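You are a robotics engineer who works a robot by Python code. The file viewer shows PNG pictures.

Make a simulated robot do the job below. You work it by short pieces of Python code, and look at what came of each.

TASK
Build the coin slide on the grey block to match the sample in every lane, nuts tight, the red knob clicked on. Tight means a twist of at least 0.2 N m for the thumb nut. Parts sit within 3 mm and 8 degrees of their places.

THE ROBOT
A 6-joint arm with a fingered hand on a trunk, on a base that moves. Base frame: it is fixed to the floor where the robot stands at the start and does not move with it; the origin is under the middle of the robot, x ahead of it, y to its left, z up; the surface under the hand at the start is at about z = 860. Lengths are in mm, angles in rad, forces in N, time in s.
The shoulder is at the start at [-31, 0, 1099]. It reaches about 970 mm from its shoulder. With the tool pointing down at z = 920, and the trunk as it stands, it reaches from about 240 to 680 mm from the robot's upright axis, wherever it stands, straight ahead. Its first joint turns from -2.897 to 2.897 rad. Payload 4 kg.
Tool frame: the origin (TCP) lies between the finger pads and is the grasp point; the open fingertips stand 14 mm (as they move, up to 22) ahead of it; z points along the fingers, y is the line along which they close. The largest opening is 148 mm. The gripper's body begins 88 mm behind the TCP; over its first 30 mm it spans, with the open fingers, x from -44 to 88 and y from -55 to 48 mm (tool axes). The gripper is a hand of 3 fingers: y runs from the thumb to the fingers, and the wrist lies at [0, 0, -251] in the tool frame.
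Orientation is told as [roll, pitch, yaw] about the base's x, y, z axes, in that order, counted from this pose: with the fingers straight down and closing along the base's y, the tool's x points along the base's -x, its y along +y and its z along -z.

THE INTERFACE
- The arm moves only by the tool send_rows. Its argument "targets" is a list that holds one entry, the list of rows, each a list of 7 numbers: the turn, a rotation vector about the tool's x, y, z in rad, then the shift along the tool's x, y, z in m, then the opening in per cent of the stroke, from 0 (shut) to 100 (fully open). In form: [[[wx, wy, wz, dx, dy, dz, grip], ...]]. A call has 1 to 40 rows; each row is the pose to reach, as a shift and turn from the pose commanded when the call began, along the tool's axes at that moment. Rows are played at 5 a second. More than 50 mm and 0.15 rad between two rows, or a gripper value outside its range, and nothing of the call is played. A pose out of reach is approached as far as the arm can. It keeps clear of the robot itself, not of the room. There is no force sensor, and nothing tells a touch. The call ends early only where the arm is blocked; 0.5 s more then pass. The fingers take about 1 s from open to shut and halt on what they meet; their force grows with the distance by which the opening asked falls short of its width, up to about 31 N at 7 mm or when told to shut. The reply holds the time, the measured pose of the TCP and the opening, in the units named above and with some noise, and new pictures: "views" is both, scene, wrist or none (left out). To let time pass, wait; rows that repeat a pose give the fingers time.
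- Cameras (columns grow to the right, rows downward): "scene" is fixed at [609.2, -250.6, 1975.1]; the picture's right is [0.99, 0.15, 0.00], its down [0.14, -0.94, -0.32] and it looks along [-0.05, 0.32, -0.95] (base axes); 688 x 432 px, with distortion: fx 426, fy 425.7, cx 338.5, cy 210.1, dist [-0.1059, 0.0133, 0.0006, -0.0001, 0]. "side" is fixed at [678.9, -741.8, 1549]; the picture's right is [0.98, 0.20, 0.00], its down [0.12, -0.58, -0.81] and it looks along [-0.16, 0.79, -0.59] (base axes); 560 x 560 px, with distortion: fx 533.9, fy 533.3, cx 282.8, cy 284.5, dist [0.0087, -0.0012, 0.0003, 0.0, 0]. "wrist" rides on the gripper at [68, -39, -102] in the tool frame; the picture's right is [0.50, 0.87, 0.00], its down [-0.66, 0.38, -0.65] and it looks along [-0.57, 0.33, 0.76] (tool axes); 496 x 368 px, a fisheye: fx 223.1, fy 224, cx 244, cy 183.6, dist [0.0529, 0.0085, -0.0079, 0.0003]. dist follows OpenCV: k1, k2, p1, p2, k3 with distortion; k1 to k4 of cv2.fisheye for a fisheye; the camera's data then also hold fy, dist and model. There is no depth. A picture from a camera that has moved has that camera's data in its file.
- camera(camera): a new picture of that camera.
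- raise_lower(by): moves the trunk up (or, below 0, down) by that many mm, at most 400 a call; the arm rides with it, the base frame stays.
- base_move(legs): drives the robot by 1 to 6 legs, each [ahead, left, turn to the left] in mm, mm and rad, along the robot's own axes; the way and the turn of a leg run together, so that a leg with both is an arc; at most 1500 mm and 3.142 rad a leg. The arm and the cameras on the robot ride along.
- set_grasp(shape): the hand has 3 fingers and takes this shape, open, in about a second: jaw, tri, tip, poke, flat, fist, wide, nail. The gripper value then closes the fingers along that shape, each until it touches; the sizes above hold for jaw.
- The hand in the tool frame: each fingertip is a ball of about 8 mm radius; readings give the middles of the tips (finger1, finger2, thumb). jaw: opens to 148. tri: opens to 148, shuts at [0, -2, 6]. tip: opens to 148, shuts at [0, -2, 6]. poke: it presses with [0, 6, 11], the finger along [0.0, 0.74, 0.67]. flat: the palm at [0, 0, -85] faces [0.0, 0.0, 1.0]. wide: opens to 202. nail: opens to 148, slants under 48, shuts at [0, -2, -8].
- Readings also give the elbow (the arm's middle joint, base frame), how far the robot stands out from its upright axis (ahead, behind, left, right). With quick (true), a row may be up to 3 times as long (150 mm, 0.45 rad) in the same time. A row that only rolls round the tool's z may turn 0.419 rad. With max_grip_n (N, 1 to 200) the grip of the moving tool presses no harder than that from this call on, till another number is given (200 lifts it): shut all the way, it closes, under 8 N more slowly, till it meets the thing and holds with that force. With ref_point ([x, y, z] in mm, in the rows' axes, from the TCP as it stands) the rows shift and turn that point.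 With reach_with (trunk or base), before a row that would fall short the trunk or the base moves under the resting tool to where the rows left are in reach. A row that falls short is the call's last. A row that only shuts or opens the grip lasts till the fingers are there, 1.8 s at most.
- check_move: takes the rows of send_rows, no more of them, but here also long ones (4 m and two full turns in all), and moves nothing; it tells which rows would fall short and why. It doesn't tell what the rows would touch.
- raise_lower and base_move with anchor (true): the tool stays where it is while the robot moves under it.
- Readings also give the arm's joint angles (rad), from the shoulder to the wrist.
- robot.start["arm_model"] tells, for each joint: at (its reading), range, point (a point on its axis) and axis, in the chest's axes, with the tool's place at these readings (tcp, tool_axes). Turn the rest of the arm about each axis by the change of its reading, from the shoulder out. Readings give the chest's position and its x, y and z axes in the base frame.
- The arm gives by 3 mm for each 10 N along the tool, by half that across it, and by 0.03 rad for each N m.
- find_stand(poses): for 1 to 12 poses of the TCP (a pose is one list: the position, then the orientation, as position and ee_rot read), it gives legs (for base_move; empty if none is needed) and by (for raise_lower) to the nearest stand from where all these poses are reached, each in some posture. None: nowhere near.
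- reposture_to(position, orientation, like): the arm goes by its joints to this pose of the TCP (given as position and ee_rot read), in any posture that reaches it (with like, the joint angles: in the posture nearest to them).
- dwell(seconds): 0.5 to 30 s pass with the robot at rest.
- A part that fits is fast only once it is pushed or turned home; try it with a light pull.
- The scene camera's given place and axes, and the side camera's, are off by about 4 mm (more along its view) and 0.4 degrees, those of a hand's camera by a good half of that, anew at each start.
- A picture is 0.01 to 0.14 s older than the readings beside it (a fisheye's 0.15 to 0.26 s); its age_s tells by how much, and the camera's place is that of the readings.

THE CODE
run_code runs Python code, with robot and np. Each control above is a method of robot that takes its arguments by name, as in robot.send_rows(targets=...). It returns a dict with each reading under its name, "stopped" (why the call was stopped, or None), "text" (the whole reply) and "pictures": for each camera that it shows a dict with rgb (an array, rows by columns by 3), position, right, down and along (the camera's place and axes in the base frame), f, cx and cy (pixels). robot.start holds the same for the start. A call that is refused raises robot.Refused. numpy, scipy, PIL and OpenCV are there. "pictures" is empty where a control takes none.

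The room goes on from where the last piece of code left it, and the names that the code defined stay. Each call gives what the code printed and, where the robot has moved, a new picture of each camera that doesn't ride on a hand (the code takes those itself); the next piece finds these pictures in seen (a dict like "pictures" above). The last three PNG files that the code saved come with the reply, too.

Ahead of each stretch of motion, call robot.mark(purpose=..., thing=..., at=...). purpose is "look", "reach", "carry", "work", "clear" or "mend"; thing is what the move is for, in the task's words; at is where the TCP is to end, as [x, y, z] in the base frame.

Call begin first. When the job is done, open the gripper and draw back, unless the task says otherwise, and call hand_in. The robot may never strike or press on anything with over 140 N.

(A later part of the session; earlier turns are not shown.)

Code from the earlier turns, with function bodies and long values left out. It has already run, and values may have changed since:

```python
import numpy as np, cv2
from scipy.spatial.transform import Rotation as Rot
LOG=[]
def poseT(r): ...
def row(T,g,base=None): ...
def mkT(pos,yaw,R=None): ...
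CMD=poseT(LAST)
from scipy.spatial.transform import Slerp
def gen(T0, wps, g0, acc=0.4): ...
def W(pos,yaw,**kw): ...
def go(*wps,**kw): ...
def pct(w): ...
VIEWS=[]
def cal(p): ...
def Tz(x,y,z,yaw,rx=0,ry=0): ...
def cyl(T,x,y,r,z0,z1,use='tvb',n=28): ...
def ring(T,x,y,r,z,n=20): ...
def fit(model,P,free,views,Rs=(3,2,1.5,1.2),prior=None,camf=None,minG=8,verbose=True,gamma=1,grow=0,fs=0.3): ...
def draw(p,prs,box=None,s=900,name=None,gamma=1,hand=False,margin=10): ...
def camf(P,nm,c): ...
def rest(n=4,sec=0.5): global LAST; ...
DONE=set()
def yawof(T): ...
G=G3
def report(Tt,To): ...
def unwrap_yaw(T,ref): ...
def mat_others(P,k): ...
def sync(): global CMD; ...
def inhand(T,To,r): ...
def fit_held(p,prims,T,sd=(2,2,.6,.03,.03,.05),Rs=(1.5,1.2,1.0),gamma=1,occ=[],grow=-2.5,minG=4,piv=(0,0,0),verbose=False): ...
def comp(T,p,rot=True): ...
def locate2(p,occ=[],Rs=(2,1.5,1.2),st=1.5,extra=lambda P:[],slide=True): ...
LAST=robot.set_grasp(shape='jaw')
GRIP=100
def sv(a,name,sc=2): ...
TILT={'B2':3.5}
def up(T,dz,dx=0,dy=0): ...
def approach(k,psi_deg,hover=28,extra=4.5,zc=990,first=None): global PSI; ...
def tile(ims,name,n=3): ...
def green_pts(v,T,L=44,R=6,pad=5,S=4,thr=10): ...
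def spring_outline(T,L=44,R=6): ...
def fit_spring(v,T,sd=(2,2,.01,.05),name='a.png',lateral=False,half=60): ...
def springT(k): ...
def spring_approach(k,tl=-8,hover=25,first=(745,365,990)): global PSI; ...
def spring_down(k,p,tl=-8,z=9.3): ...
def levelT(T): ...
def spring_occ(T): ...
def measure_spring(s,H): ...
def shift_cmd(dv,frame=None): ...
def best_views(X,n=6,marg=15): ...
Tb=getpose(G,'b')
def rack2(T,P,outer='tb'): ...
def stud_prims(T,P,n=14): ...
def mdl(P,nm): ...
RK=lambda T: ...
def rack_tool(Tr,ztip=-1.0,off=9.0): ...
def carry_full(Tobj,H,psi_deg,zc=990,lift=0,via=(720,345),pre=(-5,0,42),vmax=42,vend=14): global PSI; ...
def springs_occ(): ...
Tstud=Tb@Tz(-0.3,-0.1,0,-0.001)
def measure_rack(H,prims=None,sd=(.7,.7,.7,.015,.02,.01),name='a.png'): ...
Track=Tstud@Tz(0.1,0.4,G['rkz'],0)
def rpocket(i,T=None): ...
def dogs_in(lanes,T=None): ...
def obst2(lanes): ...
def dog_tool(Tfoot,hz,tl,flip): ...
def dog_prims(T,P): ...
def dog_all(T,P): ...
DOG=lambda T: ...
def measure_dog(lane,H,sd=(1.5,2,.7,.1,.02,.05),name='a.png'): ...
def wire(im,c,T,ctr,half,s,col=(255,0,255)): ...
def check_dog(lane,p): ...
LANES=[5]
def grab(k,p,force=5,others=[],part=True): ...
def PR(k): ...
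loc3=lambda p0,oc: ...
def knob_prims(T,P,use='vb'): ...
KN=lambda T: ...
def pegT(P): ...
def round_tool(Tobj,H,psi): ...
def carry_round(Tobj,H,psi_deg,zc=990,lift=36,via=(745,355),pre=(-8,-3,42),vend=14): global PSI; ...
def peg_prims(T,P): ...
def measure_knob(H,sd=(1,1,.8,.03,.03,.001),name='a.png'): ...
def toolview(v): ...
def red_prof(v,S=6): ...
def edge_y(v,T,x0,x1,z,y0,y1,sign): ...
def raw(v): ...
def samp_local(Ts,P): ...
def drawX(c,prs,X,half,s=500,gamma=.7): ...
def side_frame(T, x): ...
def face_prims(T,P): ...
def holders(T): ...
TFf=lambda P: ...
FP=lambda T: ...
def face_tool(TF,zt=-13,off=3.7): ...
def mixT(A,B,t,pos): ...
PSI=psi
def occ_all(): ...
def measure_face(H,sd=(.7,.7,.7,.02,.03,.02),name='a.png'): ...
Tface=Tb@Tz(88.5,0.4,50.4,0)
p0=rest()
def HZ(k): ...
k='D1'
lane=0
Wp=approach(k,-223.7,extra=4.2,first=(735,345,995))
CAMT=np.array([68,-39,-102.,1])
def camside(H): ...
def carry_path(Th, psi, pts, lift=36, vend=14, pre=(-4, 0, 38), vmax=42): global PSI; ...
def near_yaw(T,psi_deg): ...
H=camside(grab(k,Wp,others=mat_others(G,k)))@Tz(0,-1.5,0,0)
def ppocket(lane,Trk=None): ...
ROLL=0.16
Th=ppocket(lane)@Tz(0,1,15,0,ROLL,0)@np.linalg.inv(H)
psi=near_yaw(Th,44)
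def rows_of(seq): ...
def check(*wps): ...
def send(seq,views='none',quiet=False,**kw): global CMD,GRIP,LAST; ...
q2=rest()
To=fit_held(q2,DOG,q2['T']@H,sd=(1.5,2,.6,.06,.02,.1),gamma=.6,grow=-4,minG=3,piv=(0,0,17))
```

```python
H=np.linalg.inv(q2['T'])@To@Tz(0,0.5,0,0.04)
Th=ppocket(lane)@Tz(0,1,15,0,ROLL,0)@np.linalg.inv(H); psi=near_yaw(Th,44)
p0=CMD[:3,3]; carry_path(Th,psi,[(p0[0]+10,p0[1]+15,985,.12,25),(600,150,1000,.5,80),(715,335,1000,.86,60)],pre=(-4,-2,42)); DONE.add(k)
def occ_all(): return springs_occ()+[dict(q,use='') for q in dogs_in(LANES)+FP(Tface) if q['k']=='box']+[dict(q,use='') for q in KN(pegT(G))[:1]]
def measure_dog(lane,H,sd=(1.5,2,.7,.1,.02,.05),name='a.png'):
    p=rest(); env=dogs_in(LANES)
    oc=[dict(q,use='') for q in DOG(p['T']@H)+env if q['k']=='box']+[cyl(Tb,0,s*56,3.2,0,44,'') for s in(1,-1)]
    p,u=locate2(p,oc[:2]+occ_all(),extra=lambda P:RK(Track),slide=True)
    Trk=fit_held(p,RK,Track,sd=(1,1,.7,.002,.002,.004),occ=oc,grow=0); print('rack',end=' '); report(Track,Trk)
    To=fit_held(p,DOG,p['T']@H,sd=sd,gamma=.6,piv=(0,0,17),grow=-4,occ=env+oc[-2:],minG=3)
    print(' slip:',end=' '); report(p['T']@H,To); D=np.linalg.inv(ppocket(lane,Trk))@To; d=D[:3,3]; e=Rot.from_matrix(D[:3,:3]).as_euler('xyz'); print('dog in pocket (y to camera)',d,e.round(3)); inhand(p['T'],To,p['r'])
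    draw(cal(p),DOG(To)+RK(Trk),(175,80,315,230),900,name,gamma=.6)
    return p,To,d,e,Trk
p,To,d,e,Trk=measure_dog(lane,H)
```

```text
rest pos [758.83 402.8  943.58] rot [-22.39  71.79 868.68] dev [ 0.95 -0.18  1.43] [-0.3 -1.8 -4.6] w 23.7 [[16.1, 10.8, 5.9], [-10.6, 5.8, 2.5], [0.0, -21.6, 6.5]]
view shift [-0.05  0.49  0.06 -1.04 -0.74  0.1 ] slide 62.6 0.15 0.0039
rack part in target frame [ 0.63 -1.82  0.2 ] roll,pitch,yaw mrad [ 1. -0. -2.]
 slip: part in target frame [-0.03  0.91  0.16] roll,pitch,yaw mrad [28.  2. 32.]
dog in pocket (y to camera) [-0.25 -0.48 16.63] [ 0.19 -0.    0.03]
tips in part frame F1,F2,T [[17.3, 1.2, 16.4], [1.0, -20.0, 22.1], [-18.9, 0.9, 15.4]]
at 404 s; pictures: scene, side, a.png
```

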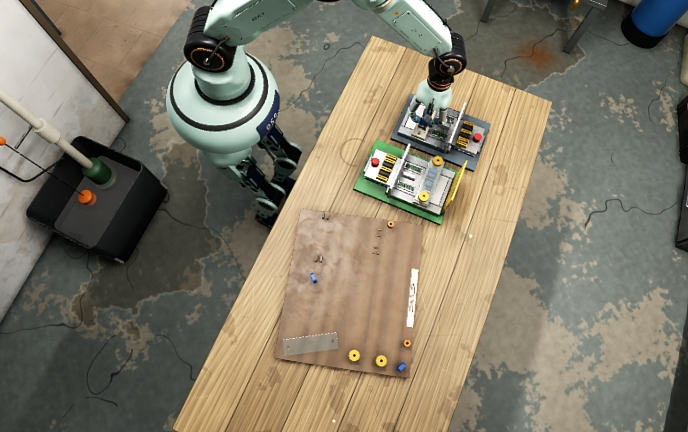

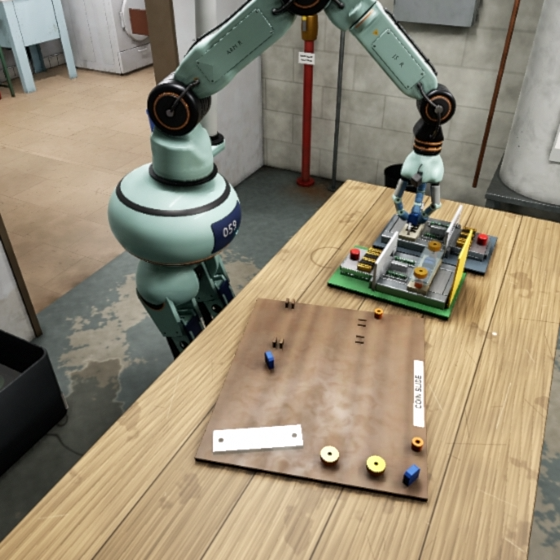

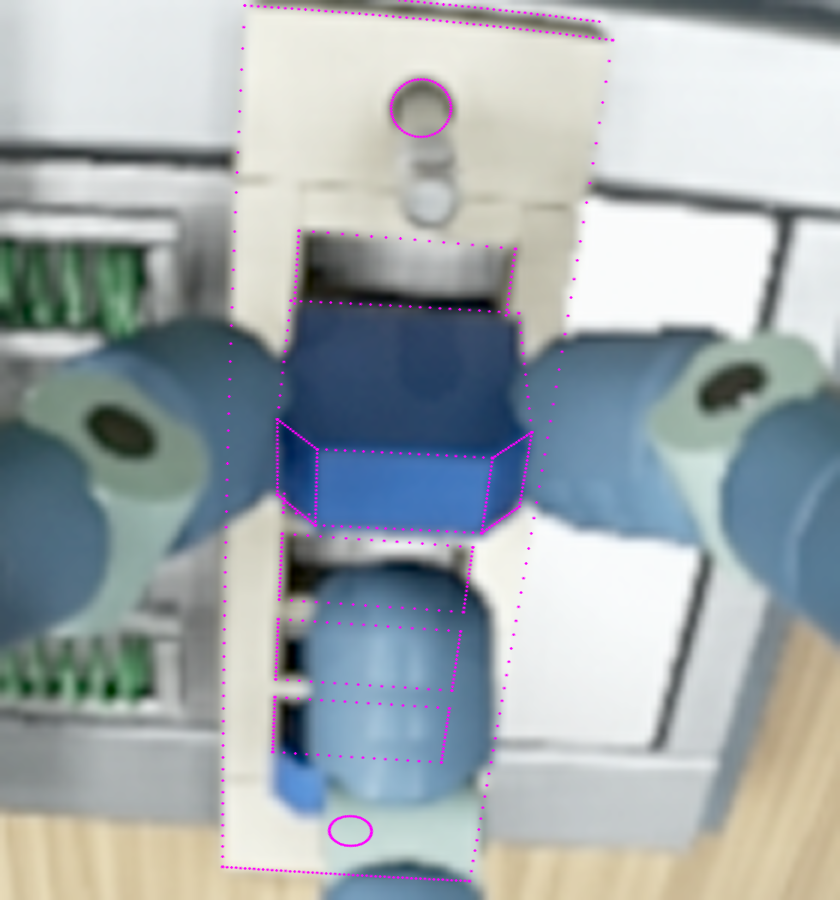

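```python
def dog_cmd(Tp,To,C,x,y,z,roll): return Tp@Tz(x,y,z,0,roll,0)@np.linalg.inv(To)@C
H=np.linalg.inv(p['T'])@To; Tp=ppocket(lane,Trk)
T1=dog_cmd(Tp,To,CMD,0,1.6,3,ROLL); go(dict(T=up(T1,7),v=3.5,w=.03,b=1.5),dict(T=T1,v=4),quiet=True)
p,To,d,e,Trk=measure_dog(lane,H,sd=(.5,.4,.3,.012,.015,.02))
```

```text
rest pos [757.57 401.51 928.51] rot [ -8.63  46.56 843.44] dev [ 0.33  1.07 -0.34] [-1.  -0.1 -1.7] w 23.7 [[16.1, 10.8, 5.9], [-10.6, 5.8, 2.5], [0.0, -21.6, 6.5]]
view shift [ 0.19  0.99 -0.01 -2.71 -1.11  0.11] slide 62.35 1.8 0.0024
rack part in target frame [ 0.43 -0.05  0.03] roll,pitch,yaw mrad [ 1. -0. -0.]
 slip: part in target frame [ 0.09 -0.32 -0.  ] roll,pitch,yaw mrad [-11.  -2.   2.]
dog in pocket (y to camera) [0.77 1.45 1.29] [ 0.15 -0.    0.  ]
tips in part frame F1,F2,T [[17.2, 1.3, 16.4], [0.9, -20.0, 21.8], [-18.9, 1.1, 15.5]]
at 406 s; pictures: scene, side, a.png
```

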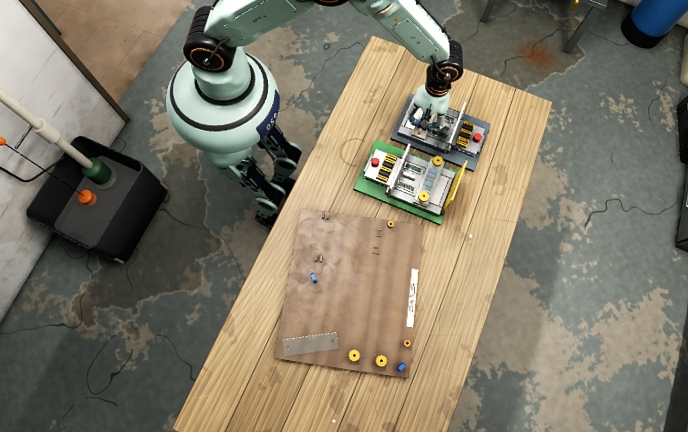

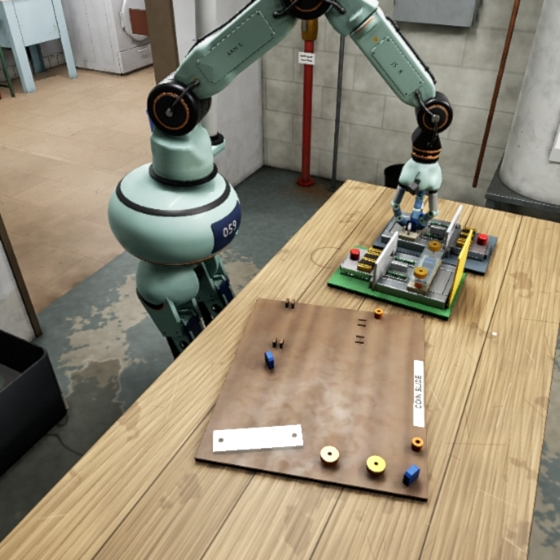

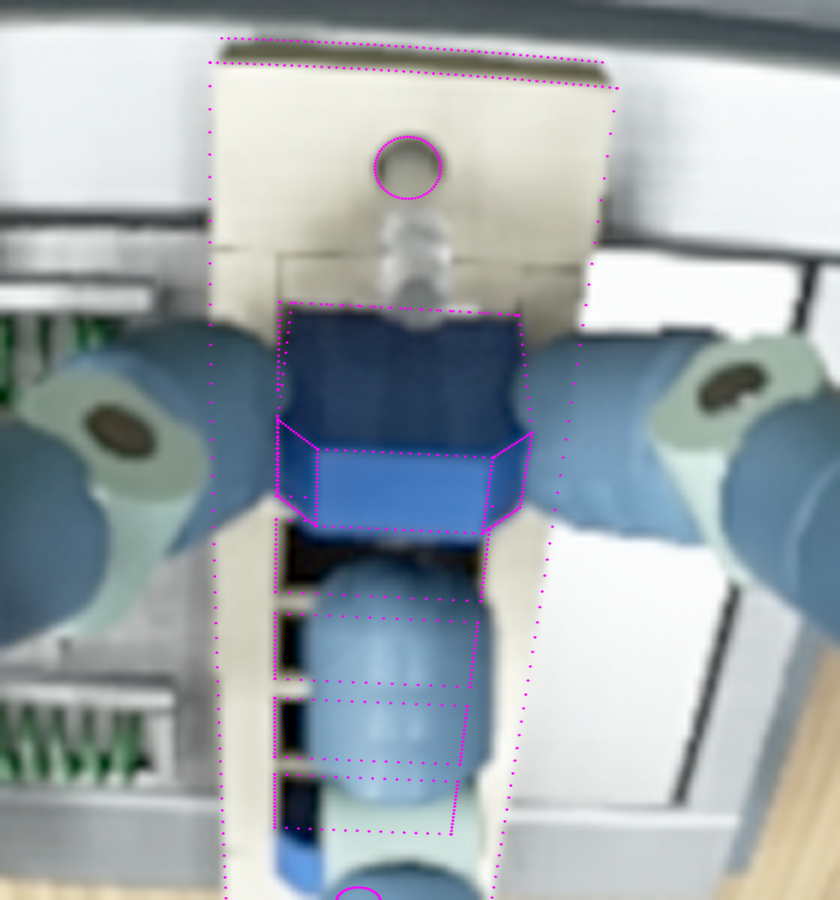

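```python
def dog_enter(lane,p,To,Trk,roll=None,slope=.58):
    Tp=ppocket(lane,Trk); C=CMD.copy(); roll=ROLL if roll is None else roll; z0=(np.linalg.inv(Tp)@To)[2,3]
    path=[(0,.55+slope*(max(z0-.4,1.3)-1.2),max(z0-.4,1.3),roll),(0,.5,1.1,roll),(0,-.1,0.1,roll),(0,-.65,-.9,roll),(0,-1.,-2.3,roll)]
    send([(dog_cmd(Tp,To,C,*q),GRIP) for q in path],quiet=True); return Tp,To,C
To=p['T']@H@Tz(0.05,-.15,0,0)
ent=dog_enter(lane,p,To,Trk)
p,To,d,e,Trk=measure_dog(lane,H,sd=(.5,.4,1,.012,.015,.02))
```

```text
rest pos [758.21 404.55 923.98] rot [ -8.53  46.01 843.73] dev [-0.43  1.84 -1.27] [-2.8  0.8  0.2] w 23.8 [[16.1, 10.8, 5.9], [-10.6, 5.8, 2.5], [0.1, -19.5, 5.5]]
view shift [ 1.4   0.44 -0.33 -2.07 -2.39  1.22] slide 62.15 1.72 0.0001
rack part in target frame [ 0.29  0.11 -0.29] roll,pitch,yaw mrad [ 1. -0.  2.]
 slip: part in target frame [0.01 0.1  0.09] roll,pitch,yaw mrad [4. 2. 3.]
dog in pocket (y to camera) [-0.51 -0.9  -3.11] [0.17 0.   0.  ]
tips in part frame F1,F2,T [[17.2, 1.1, 16.3], [0.9, -20.1, 22.1], [-17.0, 0.2, 16.4]]
at 408 s; pictures: scene, side, a.png
```

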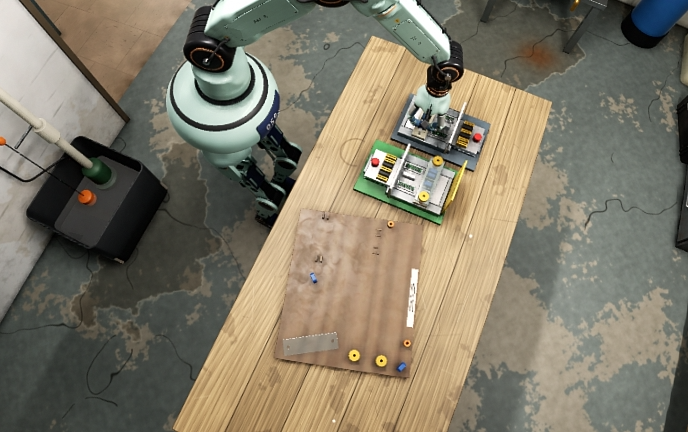

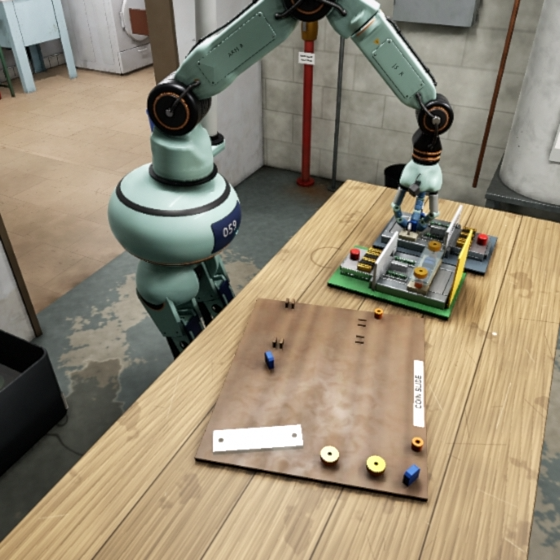

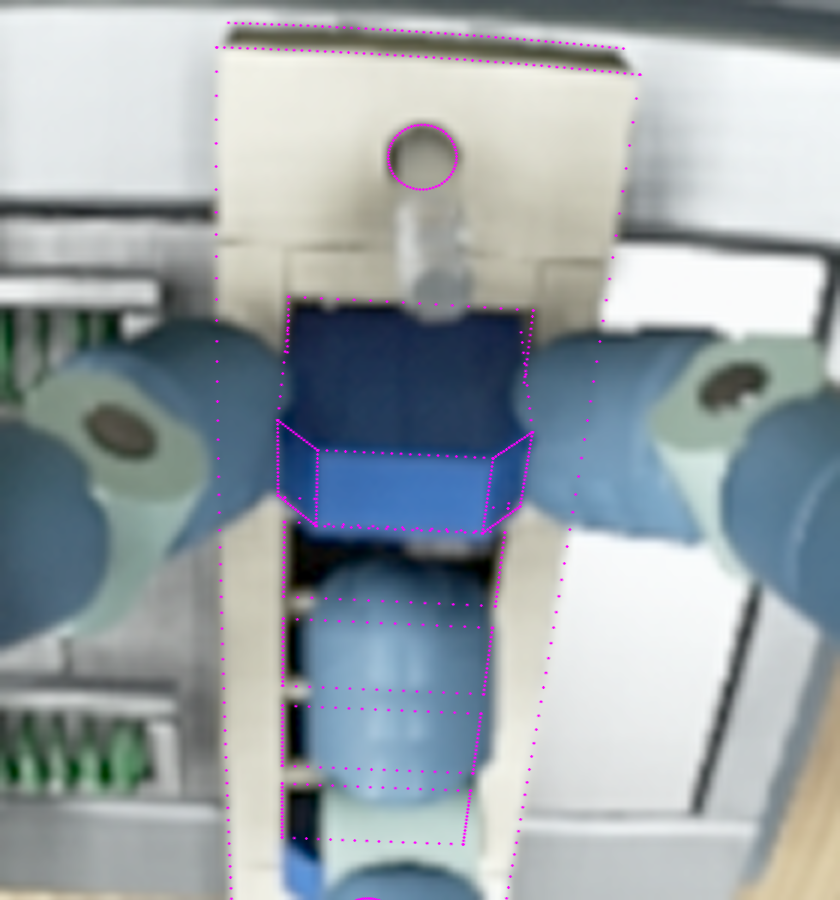

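```python
def dog_finish(lane,p,To,Trk,depth=5.8,roll=.06,w=35):
    Tp=ppocket(lane,Trk); C=CMD.copy(); D=np.linalg.inv(Tp)@To; r0=Rot.from_matrix(D[:3,:3]).as_euler('xyz')[0]; a=np.r_[D[:3,3],r0]; b=np.array([0,0,-depth,roll])
    send([(dog_cmd(Tp,To,C,*(a+(b-a)*t)),GRIP) for t in(.3,.65,1)],quiet=True)
    robot.mark(purpose='clear',thing='blue dog',at=(CMD[:3,3]+[0,0,50]).tolist())
    send([(CMD.copy(),pct(w))],quiet=True)
    y0=unwrap_yaw(CMD,PSI); T1=CMD.copy(); go(dict(T=up(T1,24),v=12,b=6),W(T1[:3,3]+[-3,-3,52],y0,v=20),quiet=True)
dog_finish(lane,p,To,Trk)
p=check_dog(lane,rest()); LANES.append(lane)
```

```text
rest pos [754.43 396.34 976.16] rot [  2.76   0.01 839.4 ] dev [ 0.09 -0.25  0.79] [ 1.8  2.1 -0.5] w 33.6 [[21.1, 13.2, 6.2], [-21.9, 12.2, 6.9], [0.5, -26.4, 6.5]]
view shift [ 0.51  1.78 -0.72 -2.14 -2.45 -0.67] slide 62.33 1.69 0.0036
part in target frame [-0.03  0.16  1.13] roll,pitch,yaw mrad [-2. -3.  4.]
at 412 s; pictures: scene, side, a.png
```

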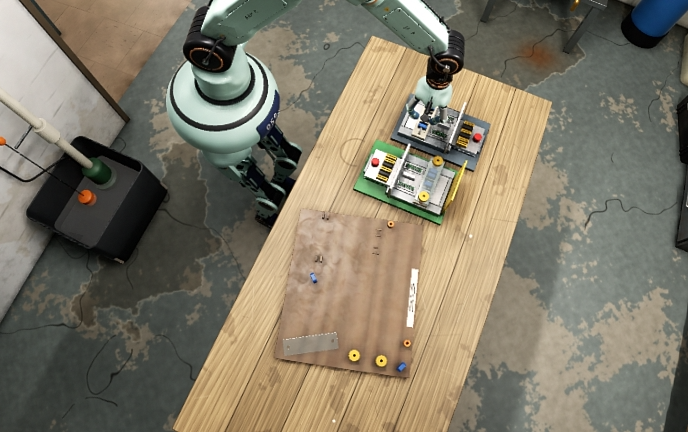

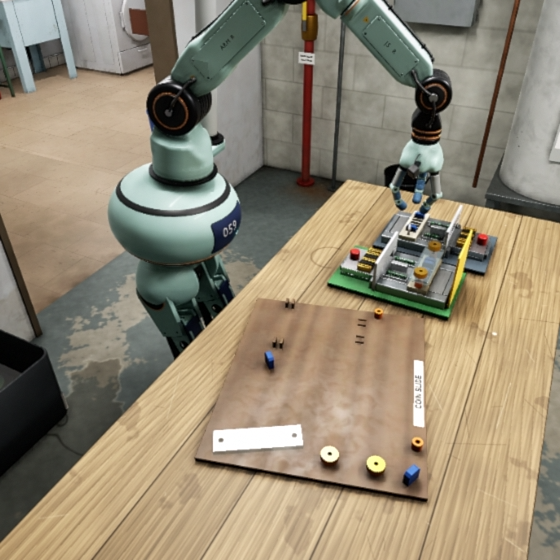

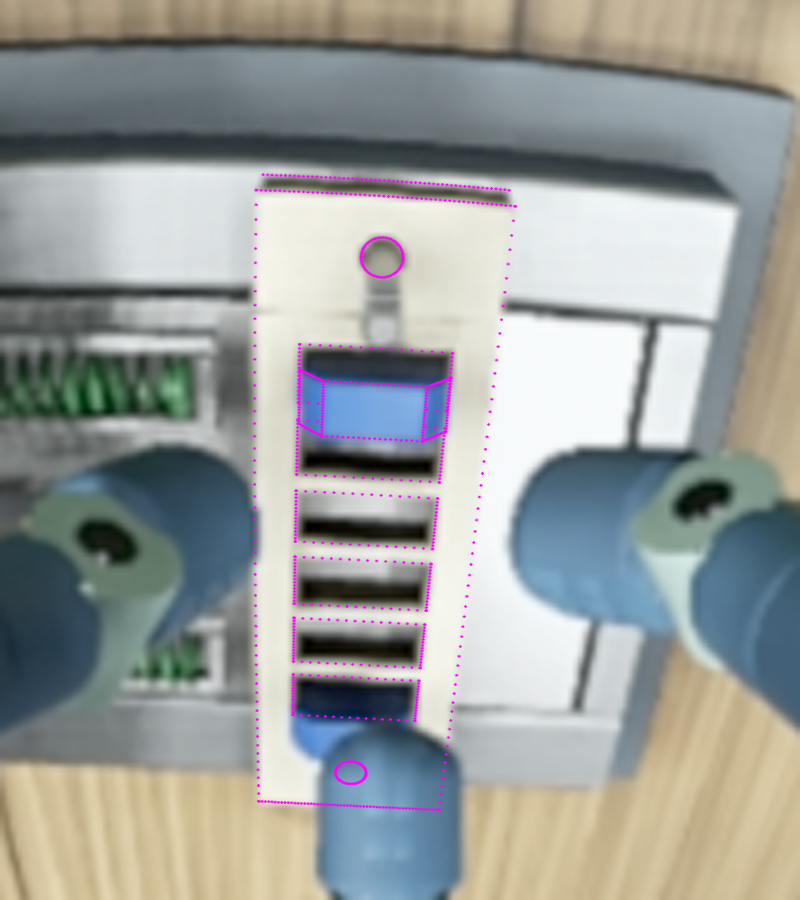

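```python
k='D2'; lane=1
Wp=approach(k,0.9,extra=4.2,first=(715,320,995))
H=camside(grab(k,Wp,others=mat_others(G,k)))@Tz(0,-2.0,0,-.05)
Th=ppocket(lane)@Tz(0,0,17,0,ROLL,0)@np.linalg.inv(H); psi=near_yaw(Th,44)
robot.mark(purpose='carry',thing='blue dog',at=(ppocket(lane)@Tz(0,0,-6,0)@np.linalg.inv(H))[:3,3].tolist())
p0=CMD[:3,3]; carry_path(Th,psi,[(p0[0]+10,p0[1]+15,985,.08,25),(715,335,1002,.85,80)],pre=(-4,-2,42)); DONE.add(k)
p,To,d,e,Trk=measure_dog(lane,H,sd=(1.5,2,.7,.1,.02,.07),name='b.png')
```

```text
D2 psi 0.9 clear [(181.4, 'O2', 'F2', 18, 27.3), (262.1, 'D4', 'T', 18, 27.3)]
rest pos [526.54 -70.53 924.03] rot [  59.34 -104.57   12.7 ] dev [-1.59 -0.68  2.66] [-2.   1.1  0.6] w 36.5 [[22.7, 14.1, 5.5], [-23.2, 13.9, 6.1], [-0.1, -26.5, 5.7]]
part in target frame [ 0.26 -0.07 -0.1 ] roll,pitch,yaw mrad [0. 0. 4.]
rest pos [528.75 -67.97 891.9 ] rot [  59.33 -104.94   11.47] dev [-1.01  1.41 -0.2 ] [-4.   1.9 -4.4] w 36.5 [[22.7, 14.1, 5.5], [-23.2, 13.9, 6.1], [-0.1, -26.5, 5.7]]
grasp error [-0.46 -1.48  1.02]
t 420.0 pos [528.9, -69.7, 893.7] dev [-0.49  0.87  0.78] w 22.3 tips [[15.1, 11.8, 5.6], [-8.8, 6.3, 2.2], [0.4, -18.9, 5.9]]
tips in part frame F1,F2,T [[-18.0, 5.5, 17.3], [-1.0, 22.6, 22.9], [15.9, 2.4, 16.7]]
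rest pos [763.59 416.82 944.57] rot [-15.63  36.54 805.37] dev [ 0.42 -0.34  0.05] [ 0.   0.2 -4.5] w 21.4 [[18.1, 11.3, 6.9], [-8.3, 6.2, 2.1], [0.4, -18.9, 5.9]]
view shift [ 0.18 -0.46 -0.2  -0.77  0.25 -1.25] slide 62.62 0.39 0.0042
rack part in target frame [ 0.83 -1.42  0.32] roll,pitch,yaw mrad [ 1. -0. -2.]
 slip: part in target frame [-0.09  2.63 -0.13] roll,pitch,yaw mrad [-9.  0. 55.]
dog in pocket (y to camera) [-0.01  1.81 16.85] [ 0.15 -0.01  0.05]
tips in part frame F1,F2,T [[18.0, -1.5, 15.5], [0.0, -20.8, 22.6], [-17.0, -0.9, 16.6]]
at 425 s; pictures: scene, side, a.png, b.png
```

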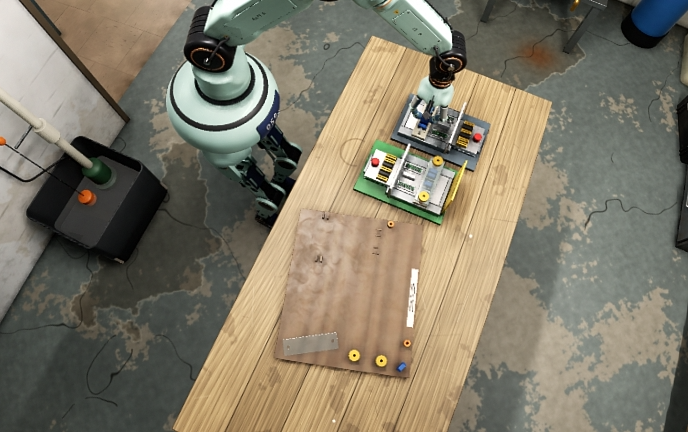

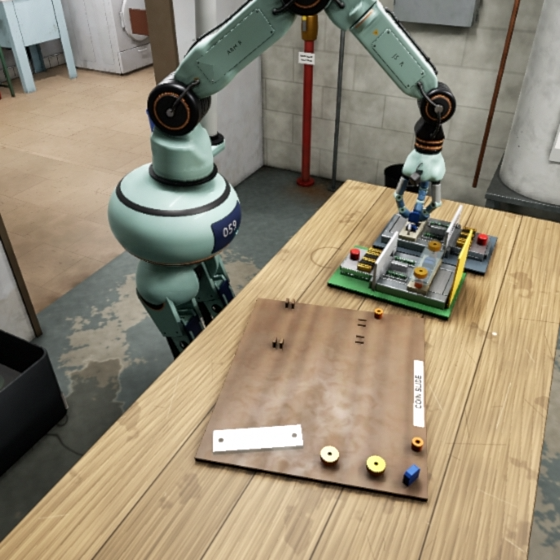

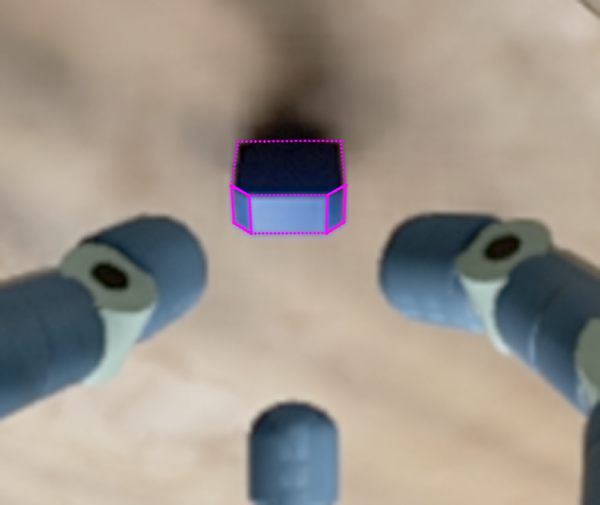

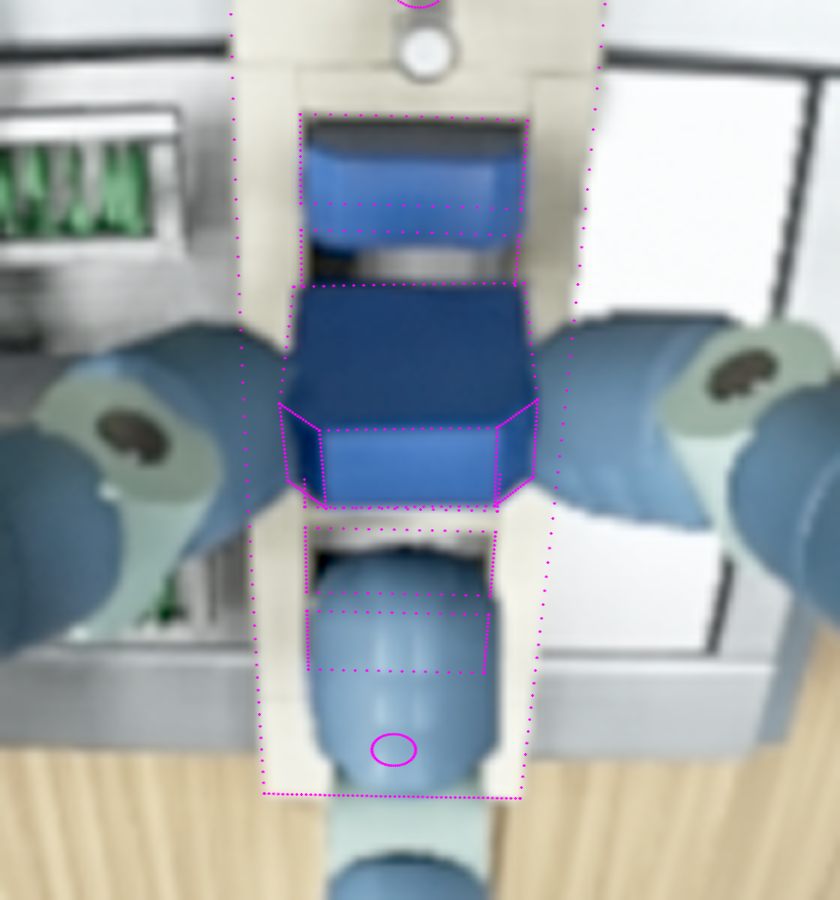

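```python
H=np.linalg.inv(p['T'])@To; Tp=ppocket(lane,Trk)
T1=dog_cmd(Tp,To,CMD,0,1.4,3.2,ROLL); go(dict(T=up(T1,9),v=3.5,w=.03,b=1.5),dict(T=T1,v=4),quiet=True)
p,To,d,e,Trk=measure_dog(lane,H,sd=(.4,.3,.3,.008,.01,.015))
```

```text
rest pos [764.14 417.69 930.9 ] rot [-26.79  35.5  762.65] dev [0.31 0.09 0.14] [ 2.9 -1.8  3.4] w 21.4 [[18.1, 11.3, 6.9], [-8.3, 6.2, 2.1], [0.4, -18.9, 5.9]]
view shift [ 0.39 -0.13  0.33 -2.02 -0.61 -1.39] slide 62.51 0.13 0.0036
rack part in target frame [ 0.64 -1.52  0.29] roll,pitch,yaw mrad [ 1.  0. -1.]
 slip: part in target frame [ 0.08  0.05 -0.06] roll,pitch,yaw mrad [-1. -2.  1.]
dog in pocket (y to camera) [-0.18  0.5   3.75] [0.16 0.   0.01]
tips in part frame F1,F2,T [[18.0, -1.5, 15.5], [-0.0, -20.9, 22.6], [-17.0, -1.0, 16.7]]
at 427 s; pictures: scene, side, a.png
```

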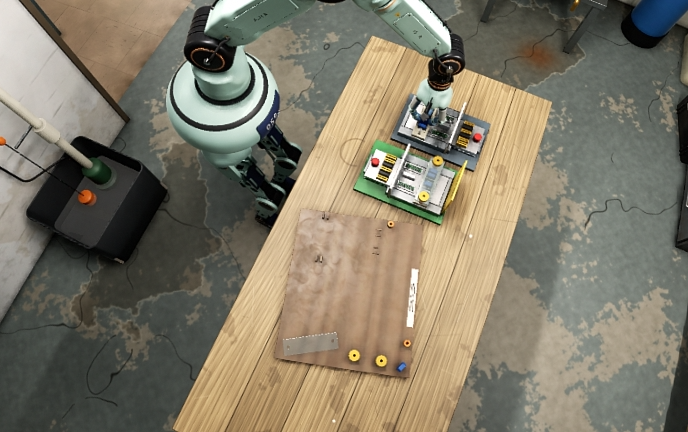

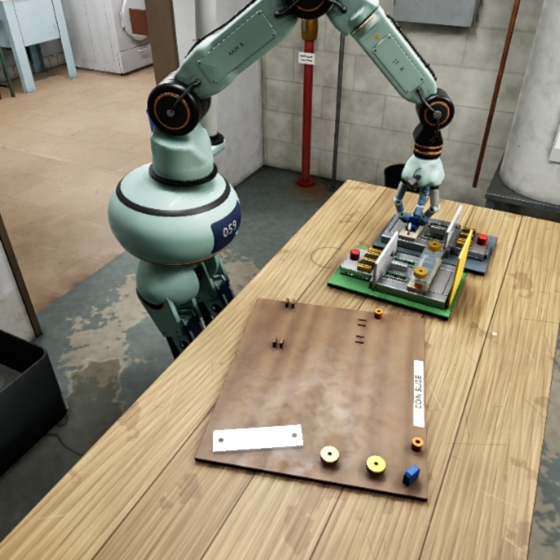

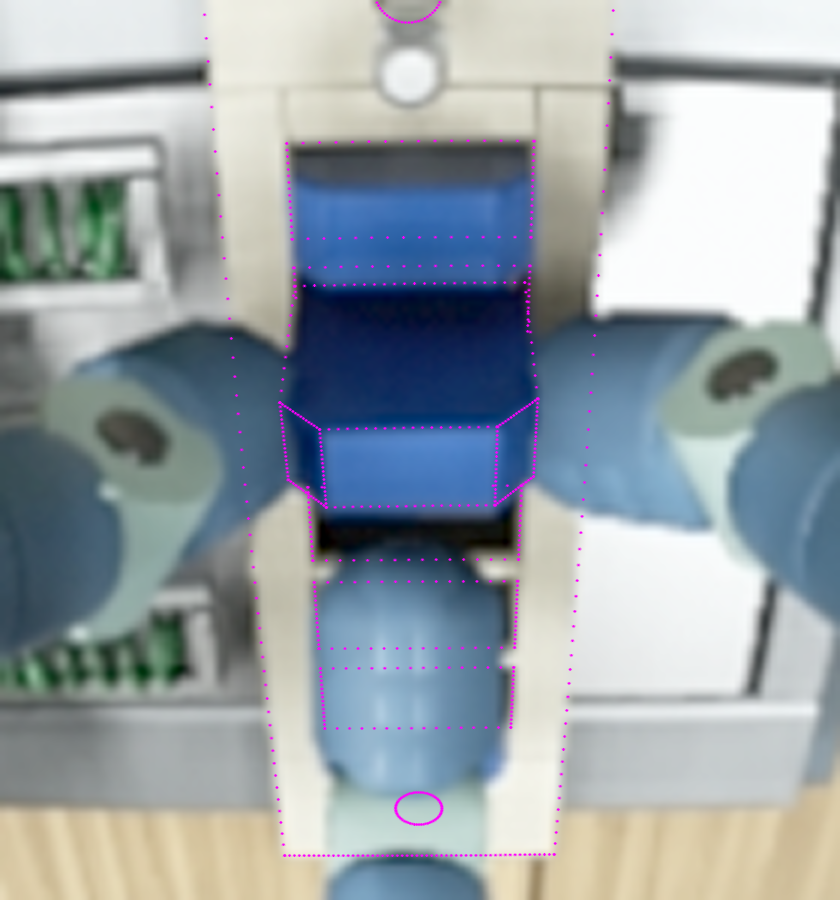

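```python
def dog_enter(lane,p,To,Trk,roll=None,slope=.58):
    Tp=ppocket(lane,Trk); C=CMD.copy(); roll=ROLL if roll is None else roll; d0=(np.linalg.inv(Tp)@To)[:3,3]
    path=[(0,(d0[1]+.5)/2,max((d0[2]+1.1)/2,1.3),roll),(0,.5,1.1,roll),(0,.5-slope,0.1,roll),(0,.5-2*slope,-.9,roll),(0,-1.,-2.3,roll)]
    send([(dog_cmd(Tp,To,C,*q),GRIP) for q in path],quiet=True); return Tp,To,C
ent=dog_enter(lane,p,To,Trk)
p,To,d,e,Trk=measure_dog(lane,H,sd=(.5,.4,1,.012,.015,.02))
slip=(np.linalg.inv(p['T']@H)@To)[:3,3]; print(slip)
```

```text
rest pos [764.99 419.93 922.47] rot [-33.98  40.53 753.95] dev [ 0.8   0.79 -2.19] [-2.4 -4.1  2.8] w 21.5 [[18.1, 11.3, 6.9], [-8.3, 6.2, 2.1], [0.4, -18.9, 5.9]]
view shift [ 0.53  0.41  0.8  -2.8  -0.47 -0.08] slide 62.72 1.34 0.0026
rack part in target frame [ 0.84 -0.07  0.17] roll,pitch,yaw mrad [0. 0. 0.]
 slip: part in target frame [ 0.03 -0.    0.15] roll,pitch,yaw mrad [ 1. -1.  9.]
dog in pocket (y to camera) [-0.17 -0.88 -3.78] [0.17 0.   0.01]
tips in part frame F1,F2,T [[18.0, -1.6, 15.4], [-0.1, -20.8, 22.4], [-17.0, -0.8, 16.5]]
[ 0.03 -0.    0.15]
at 429 s; pictures: scene, side, a.png
```

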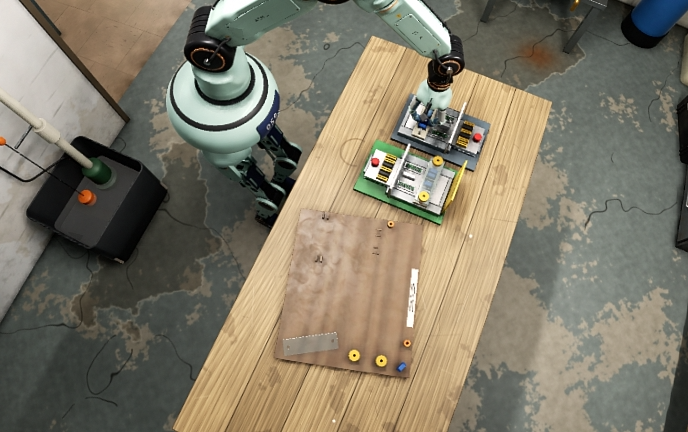

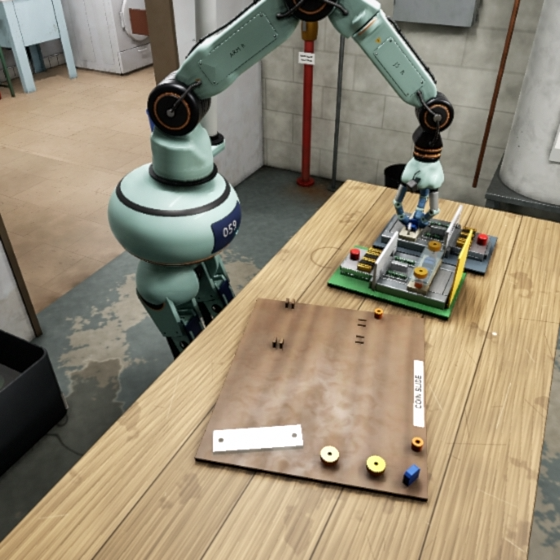

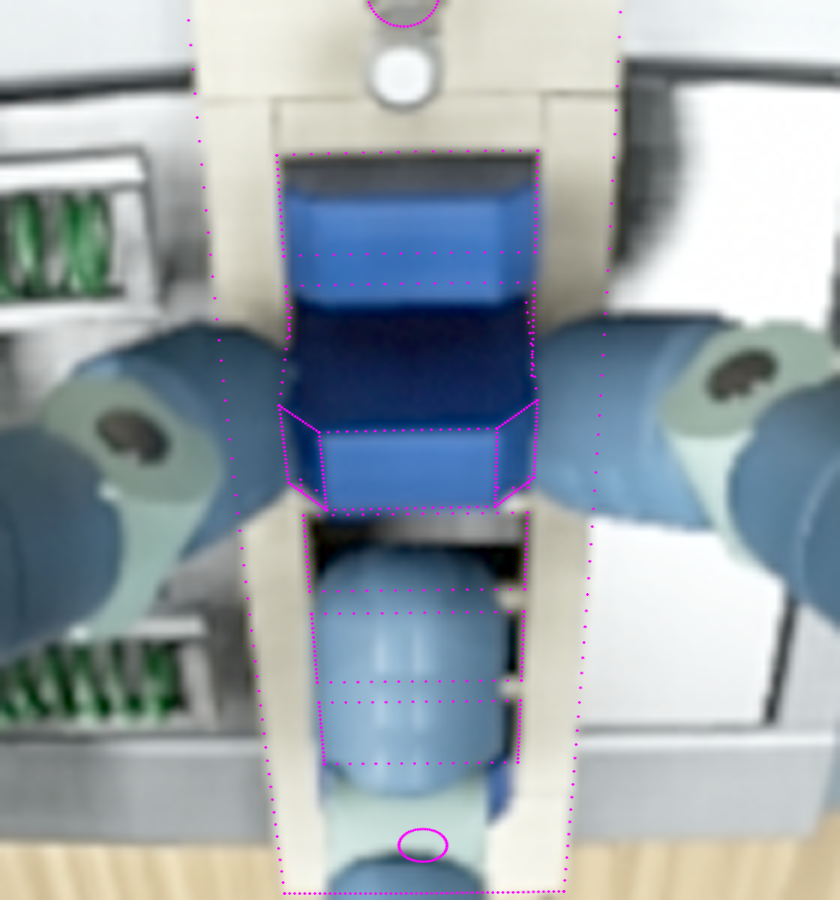

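```python
dog_finish(lane,p,To,Trk,depth=5.5,roll=.07)
p=check_dog(lane,rest()); LANES.append(lane)
X=[G['O2x'],G['O2y'],878]; bv=best_views(X,9); print(bv)
P=dict(G); P.update(oR=8.,oH=14.5,or_=3.4,O2z0=G['mz'])
def spacer_prims(T,P): return [cyl(T,0,0,P['oR'],0,P['oH'],'tvb',24),ring(T,0,0,P['or_'],P['oH'],14)]
ii=[i for dd,i in bv]
vs={'WV%d'%i:VIEWS[i] for i in ii}
f=dict(O2x=2,O2y=2,O2z0=.6,oR=.6,oH=1.5,or_=.6); pr={}
for n in vs:
    for i in range(6): P['%s_%d'%(n,i)]=0; f['%s_%d'%(n,i)]=.7 if i<3 else 1.5; pr['%s_%d'%(n,i)]=0
TO=lambda P:Tz(P['O2x'],P['O2y'],P['O2z0'],0)
P=fit(lambda P,nm:spacer_prims(TO(P),P),P,f,vs,Rs=(3,2,1.5,1.2),camf=camf,prior=pr,verbose=False,gamma=.7,minG=3,grow=0)
print({k_:round(float(P[k_]),2) for k_ in f if k_[0]!='W'}); PO=P
tile([drawX(camf(P,'WV%d'%i,VIEWS[i]),spacer_prims(TO(P),P),X,int(3600/dd),400) for dd,i in bv[:8]],'b.png',4)
```

```text
rest pos [759.94 413.03 977.2 ] rot [  1.45   0.74 746.78] dev [-0.4  -0.08  1.16] [0.6 1.5 1.7] w 34.6 [[22.0, 13.3, 5.5], [-21.7, 13.3, 5.6], [0.2, -25.5, 6.3]]
view shift [ 0.18  0.24  0.22 -0.41 -0.64  1.47] slide 62.27 0.67 0.0057
part in target frame [-0.18  0.09  1.89] roll,pitch,yaw mrad [13. -9. -3.]
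[(120, 72), (139, 71), (147, 73), (155, 86), (156, 87), (179, 85), (182, 29), (204, 28), (212, 96)]
{'O2x': 700.24, 'O2y': 98.34, 'O2z0': 870.4, 'oR': 8.06, 'oH': 14.18, 'or_': 3.21}
at 433 s; pictures: scene, side, a.png, b.png
```

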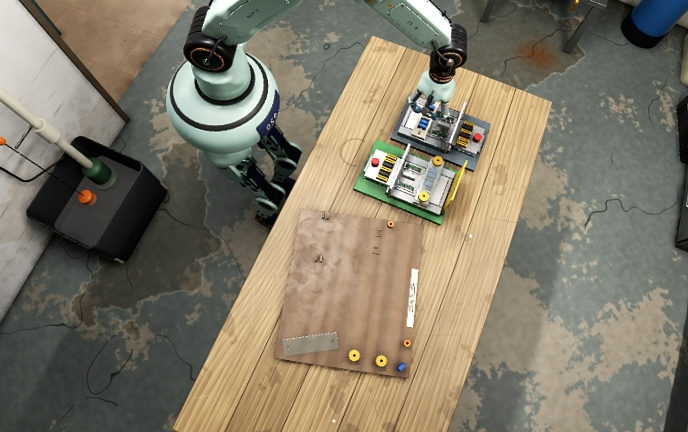

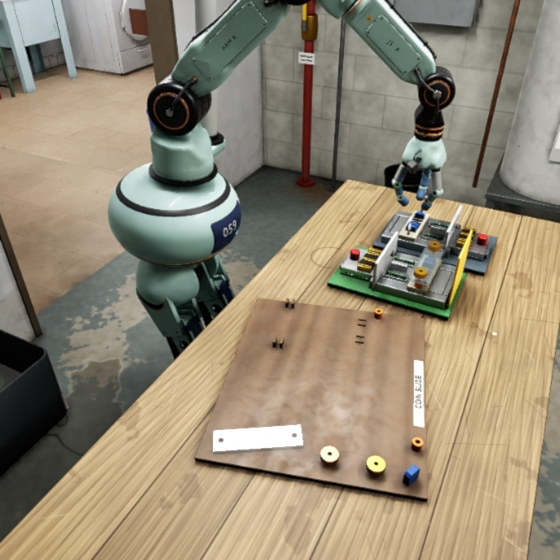

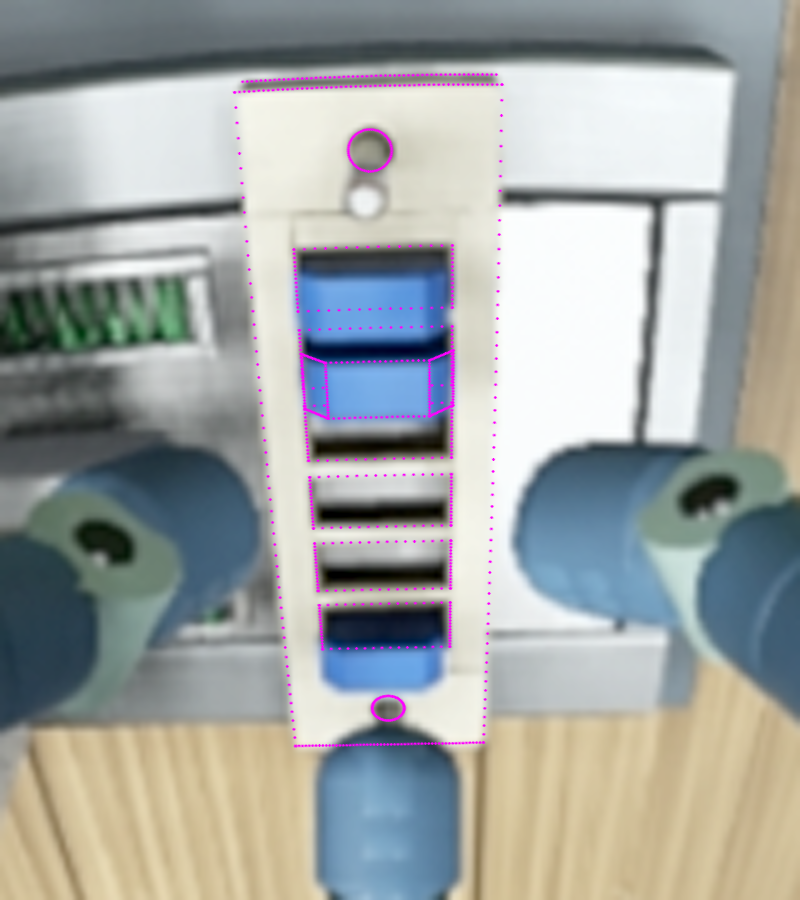

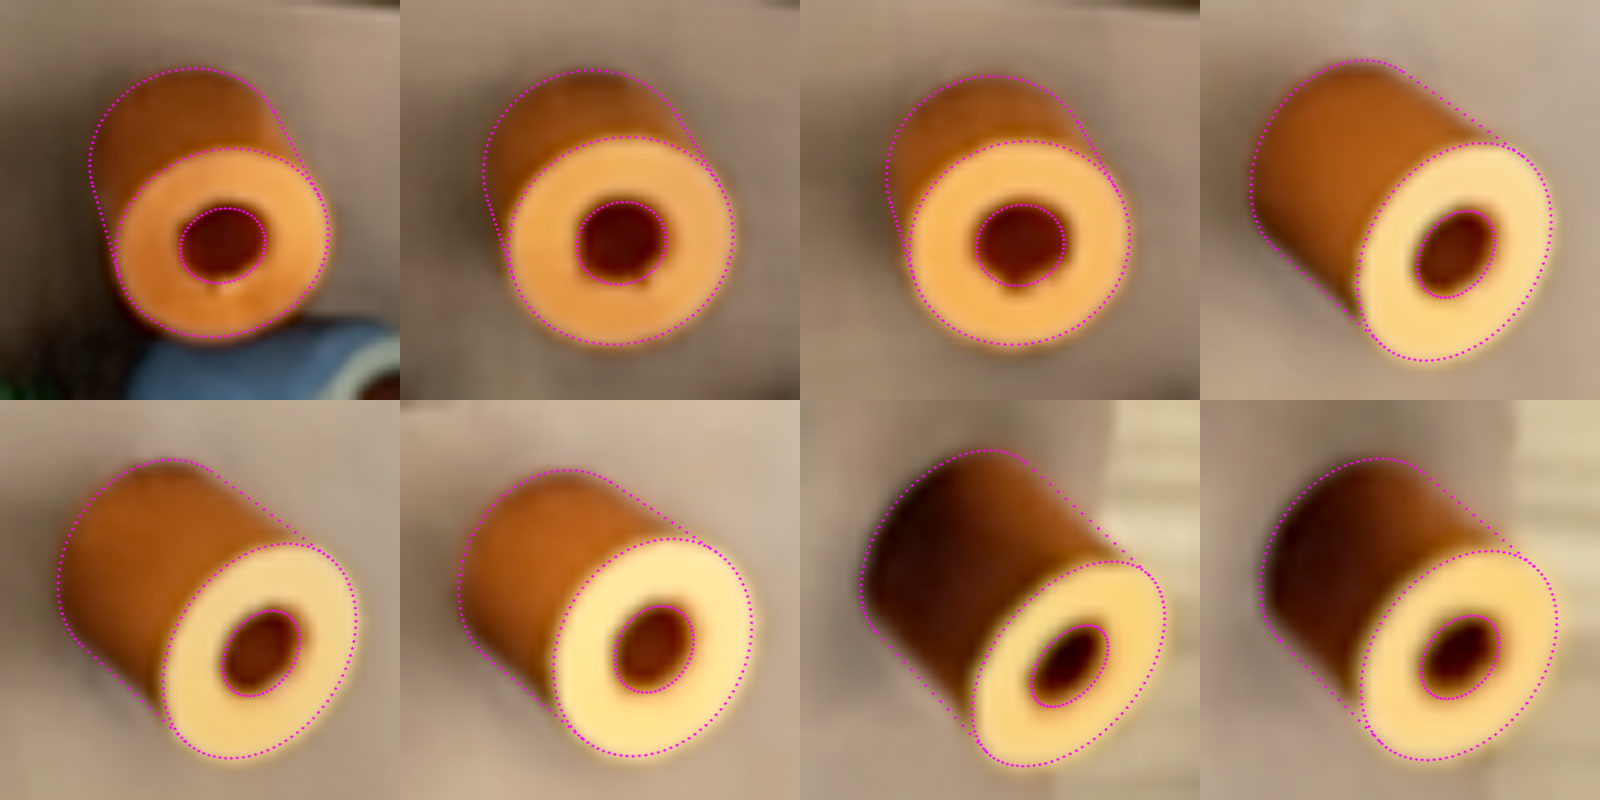

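```python
G.update(O2x=PO['O2x'],O2y=PO['O2y'],O2z=870.2,oR=8.05,oH=14.3,or_=3.25)
SP=lambda T:spacer_prims(T,G)
def reach_round(k,prims,psi_deg,ztip,w,thing,first=(730,330,992),hover=25,Tlean=None):
    global PSI
    psi=np.radians(psi_deg); T0_=Tz(G[k+'x'],G[k+'y'],G[k+'z'],0); mk=Tlean or (lambda c,psi:mkT(c+[0,0,6],psi))
    Tg=mk(T0_[:3,3]+[0,0,ztip],psi); pg=Tg[:3,3]; y0=unwrap_yaw(CMD,PSI); f=lambda t:y0+(psi-y0)*t; u=(np.array(first)-pg)[:2]; u/=np.linalg.norm(u)
    wp=[W(first,f(.3),b=60,g=pct(w)),dict(T=up(mk(T0_[:3,3],f(.92)),982-T0_[2,3]-6,u[0]*55,u[1]*55),b=45),dict(T=up(Tg,hover+24),b=16),dict(T=up(Tg,hover),v=16)]
    check(*wp); robot.mark(purpose='reach',thing=thing,at=pg.tolist()); go(*wp,quiet=True); PSI=psi
    p=rest(); To=fit_held(p,prims,T0_,sd=(2,2,.6,.001,.001,.001),gamma=.7,grow=0,minG=3); report(T0_,To); G[k+'x'],G[k+'y']=To[:2,3]; T0_=Tz(G[k+'x'],G[k+'y'],G[k+'z'],0)
    Tg=mk(T0_[:3,3]+[0,0,ztip],psi); T1=comp(Tg,p); T1[:2,3]=Tg[:2,3]-.5*(p['T'][:2,3]-p['cmd'][:2,3]); T1[2,3]=Tg[2,3]-.2
    go(dict(T=up(T1,12),v=8,b=4),dict(T=T1,v=5),quiet=True)
    q=rest(); To=fit_held(q,prims,T0_,sd=(1.5,1.5,.6,.001,.001,.001),gamma=.7,grow=-1,minG=3); report(T0_,To); tp=inhand(q['T'],To,q['r'])
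    draw(cal(q),prims(To),(190,110,300,210),700,'a.png',gamma=.7)
    return q,To,tp
q,To,tp=reach_round('O2',SP,-15.6,10.2,26,'spacer')
assert np.linalg.norm(tp[:,:2].mean(0))<2.2
send([(CMD.copy(),0),(CMD.copy(),0)],max_grip_n=6)
H=np.linalg.inv(q['T'])@To; H[:2,3]=0; H[2,3]-=1.2
def studT(s,Trk=None): return (Track if Trk is None else Trk)@Tz(0,s*56,44-G['rkz']-0.9,0)
robot.mark(purpose='carry',thing='spacer',at=round_tool(Tstud@Tz(0,-56,20,0),H,np.radians(-15.6))[:3,3].tolist())
Th=round_tool(Tstud@Tz(0,-56,44+13,0),H,np.radians(-15.6)); p0=CMD[:3,3]
carry_path(Th,np.radians(-15.6),[(p0[0]+2,p0[1]+12,990,.1,25),(725,300,1002,.8,50)],pre=(-3,-6,26),vend=12); DONE.add('O2')
p=rest(); sv(p['rgb'],'b.png',2.4)
```

```text
rest pos [700.27  98.35 912.17] rot [  -1.33   -3.34 -270.06] dev [0.03 0.01 0.77] [-2.2 -2.9  2.2] w 24.9 [[17.0, 10.6, 5.9], [-17.9, 9.8, 5.9], [0.2, -21.0, 6.4]]
part in target frame [-0.03 -0.22 -0.1 ] roll,pitch,yaw mrad [ 0. -0. -0.]
rest pos [700.29  97.41 887.43] rot [  -0.97   -3.74 -270.31] dev [ 0.09 -0.7   1.23] [-4.1 -6.2  4.2] w 24.9 [[17.0, 10.6, 5.9], [-17.9, 9.8, 5.9], [0.2, -21.0, 6.4]]
part in target frame [ 0.12 -0.11  0.07] roll,pitch,yaw mrad [ 0. -0.  0.]
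tips in part frame F1,F2,T [[-13.6, 14.1, 11.2], [19.8, 4.1, 11.3], [-5.8, -20.8, 10.8]]
t 439.8 pos [699.8, 96.9, 887.8] dev [-0.4  -1.21  1.6 ] w 10.3 tips [[11.6, 6.9, 6.6], [-11.8, 6.5, 5.9], [-0.3, -11.8, 6.7]]
rest pos [751.07 373.41 964.64] rot [  -0.04    2.98 -277.15] dev [ 1.08  0.91 -1.85] [ 0.8  2.9 -4.9] w 11.1 [[11.6, 6.9, 6.6], [-11.8, 6.5, 5.9], [-0.3, -11.8, 6.7]]
at 444 s; pictures: scene, side, a.png, b.png
```

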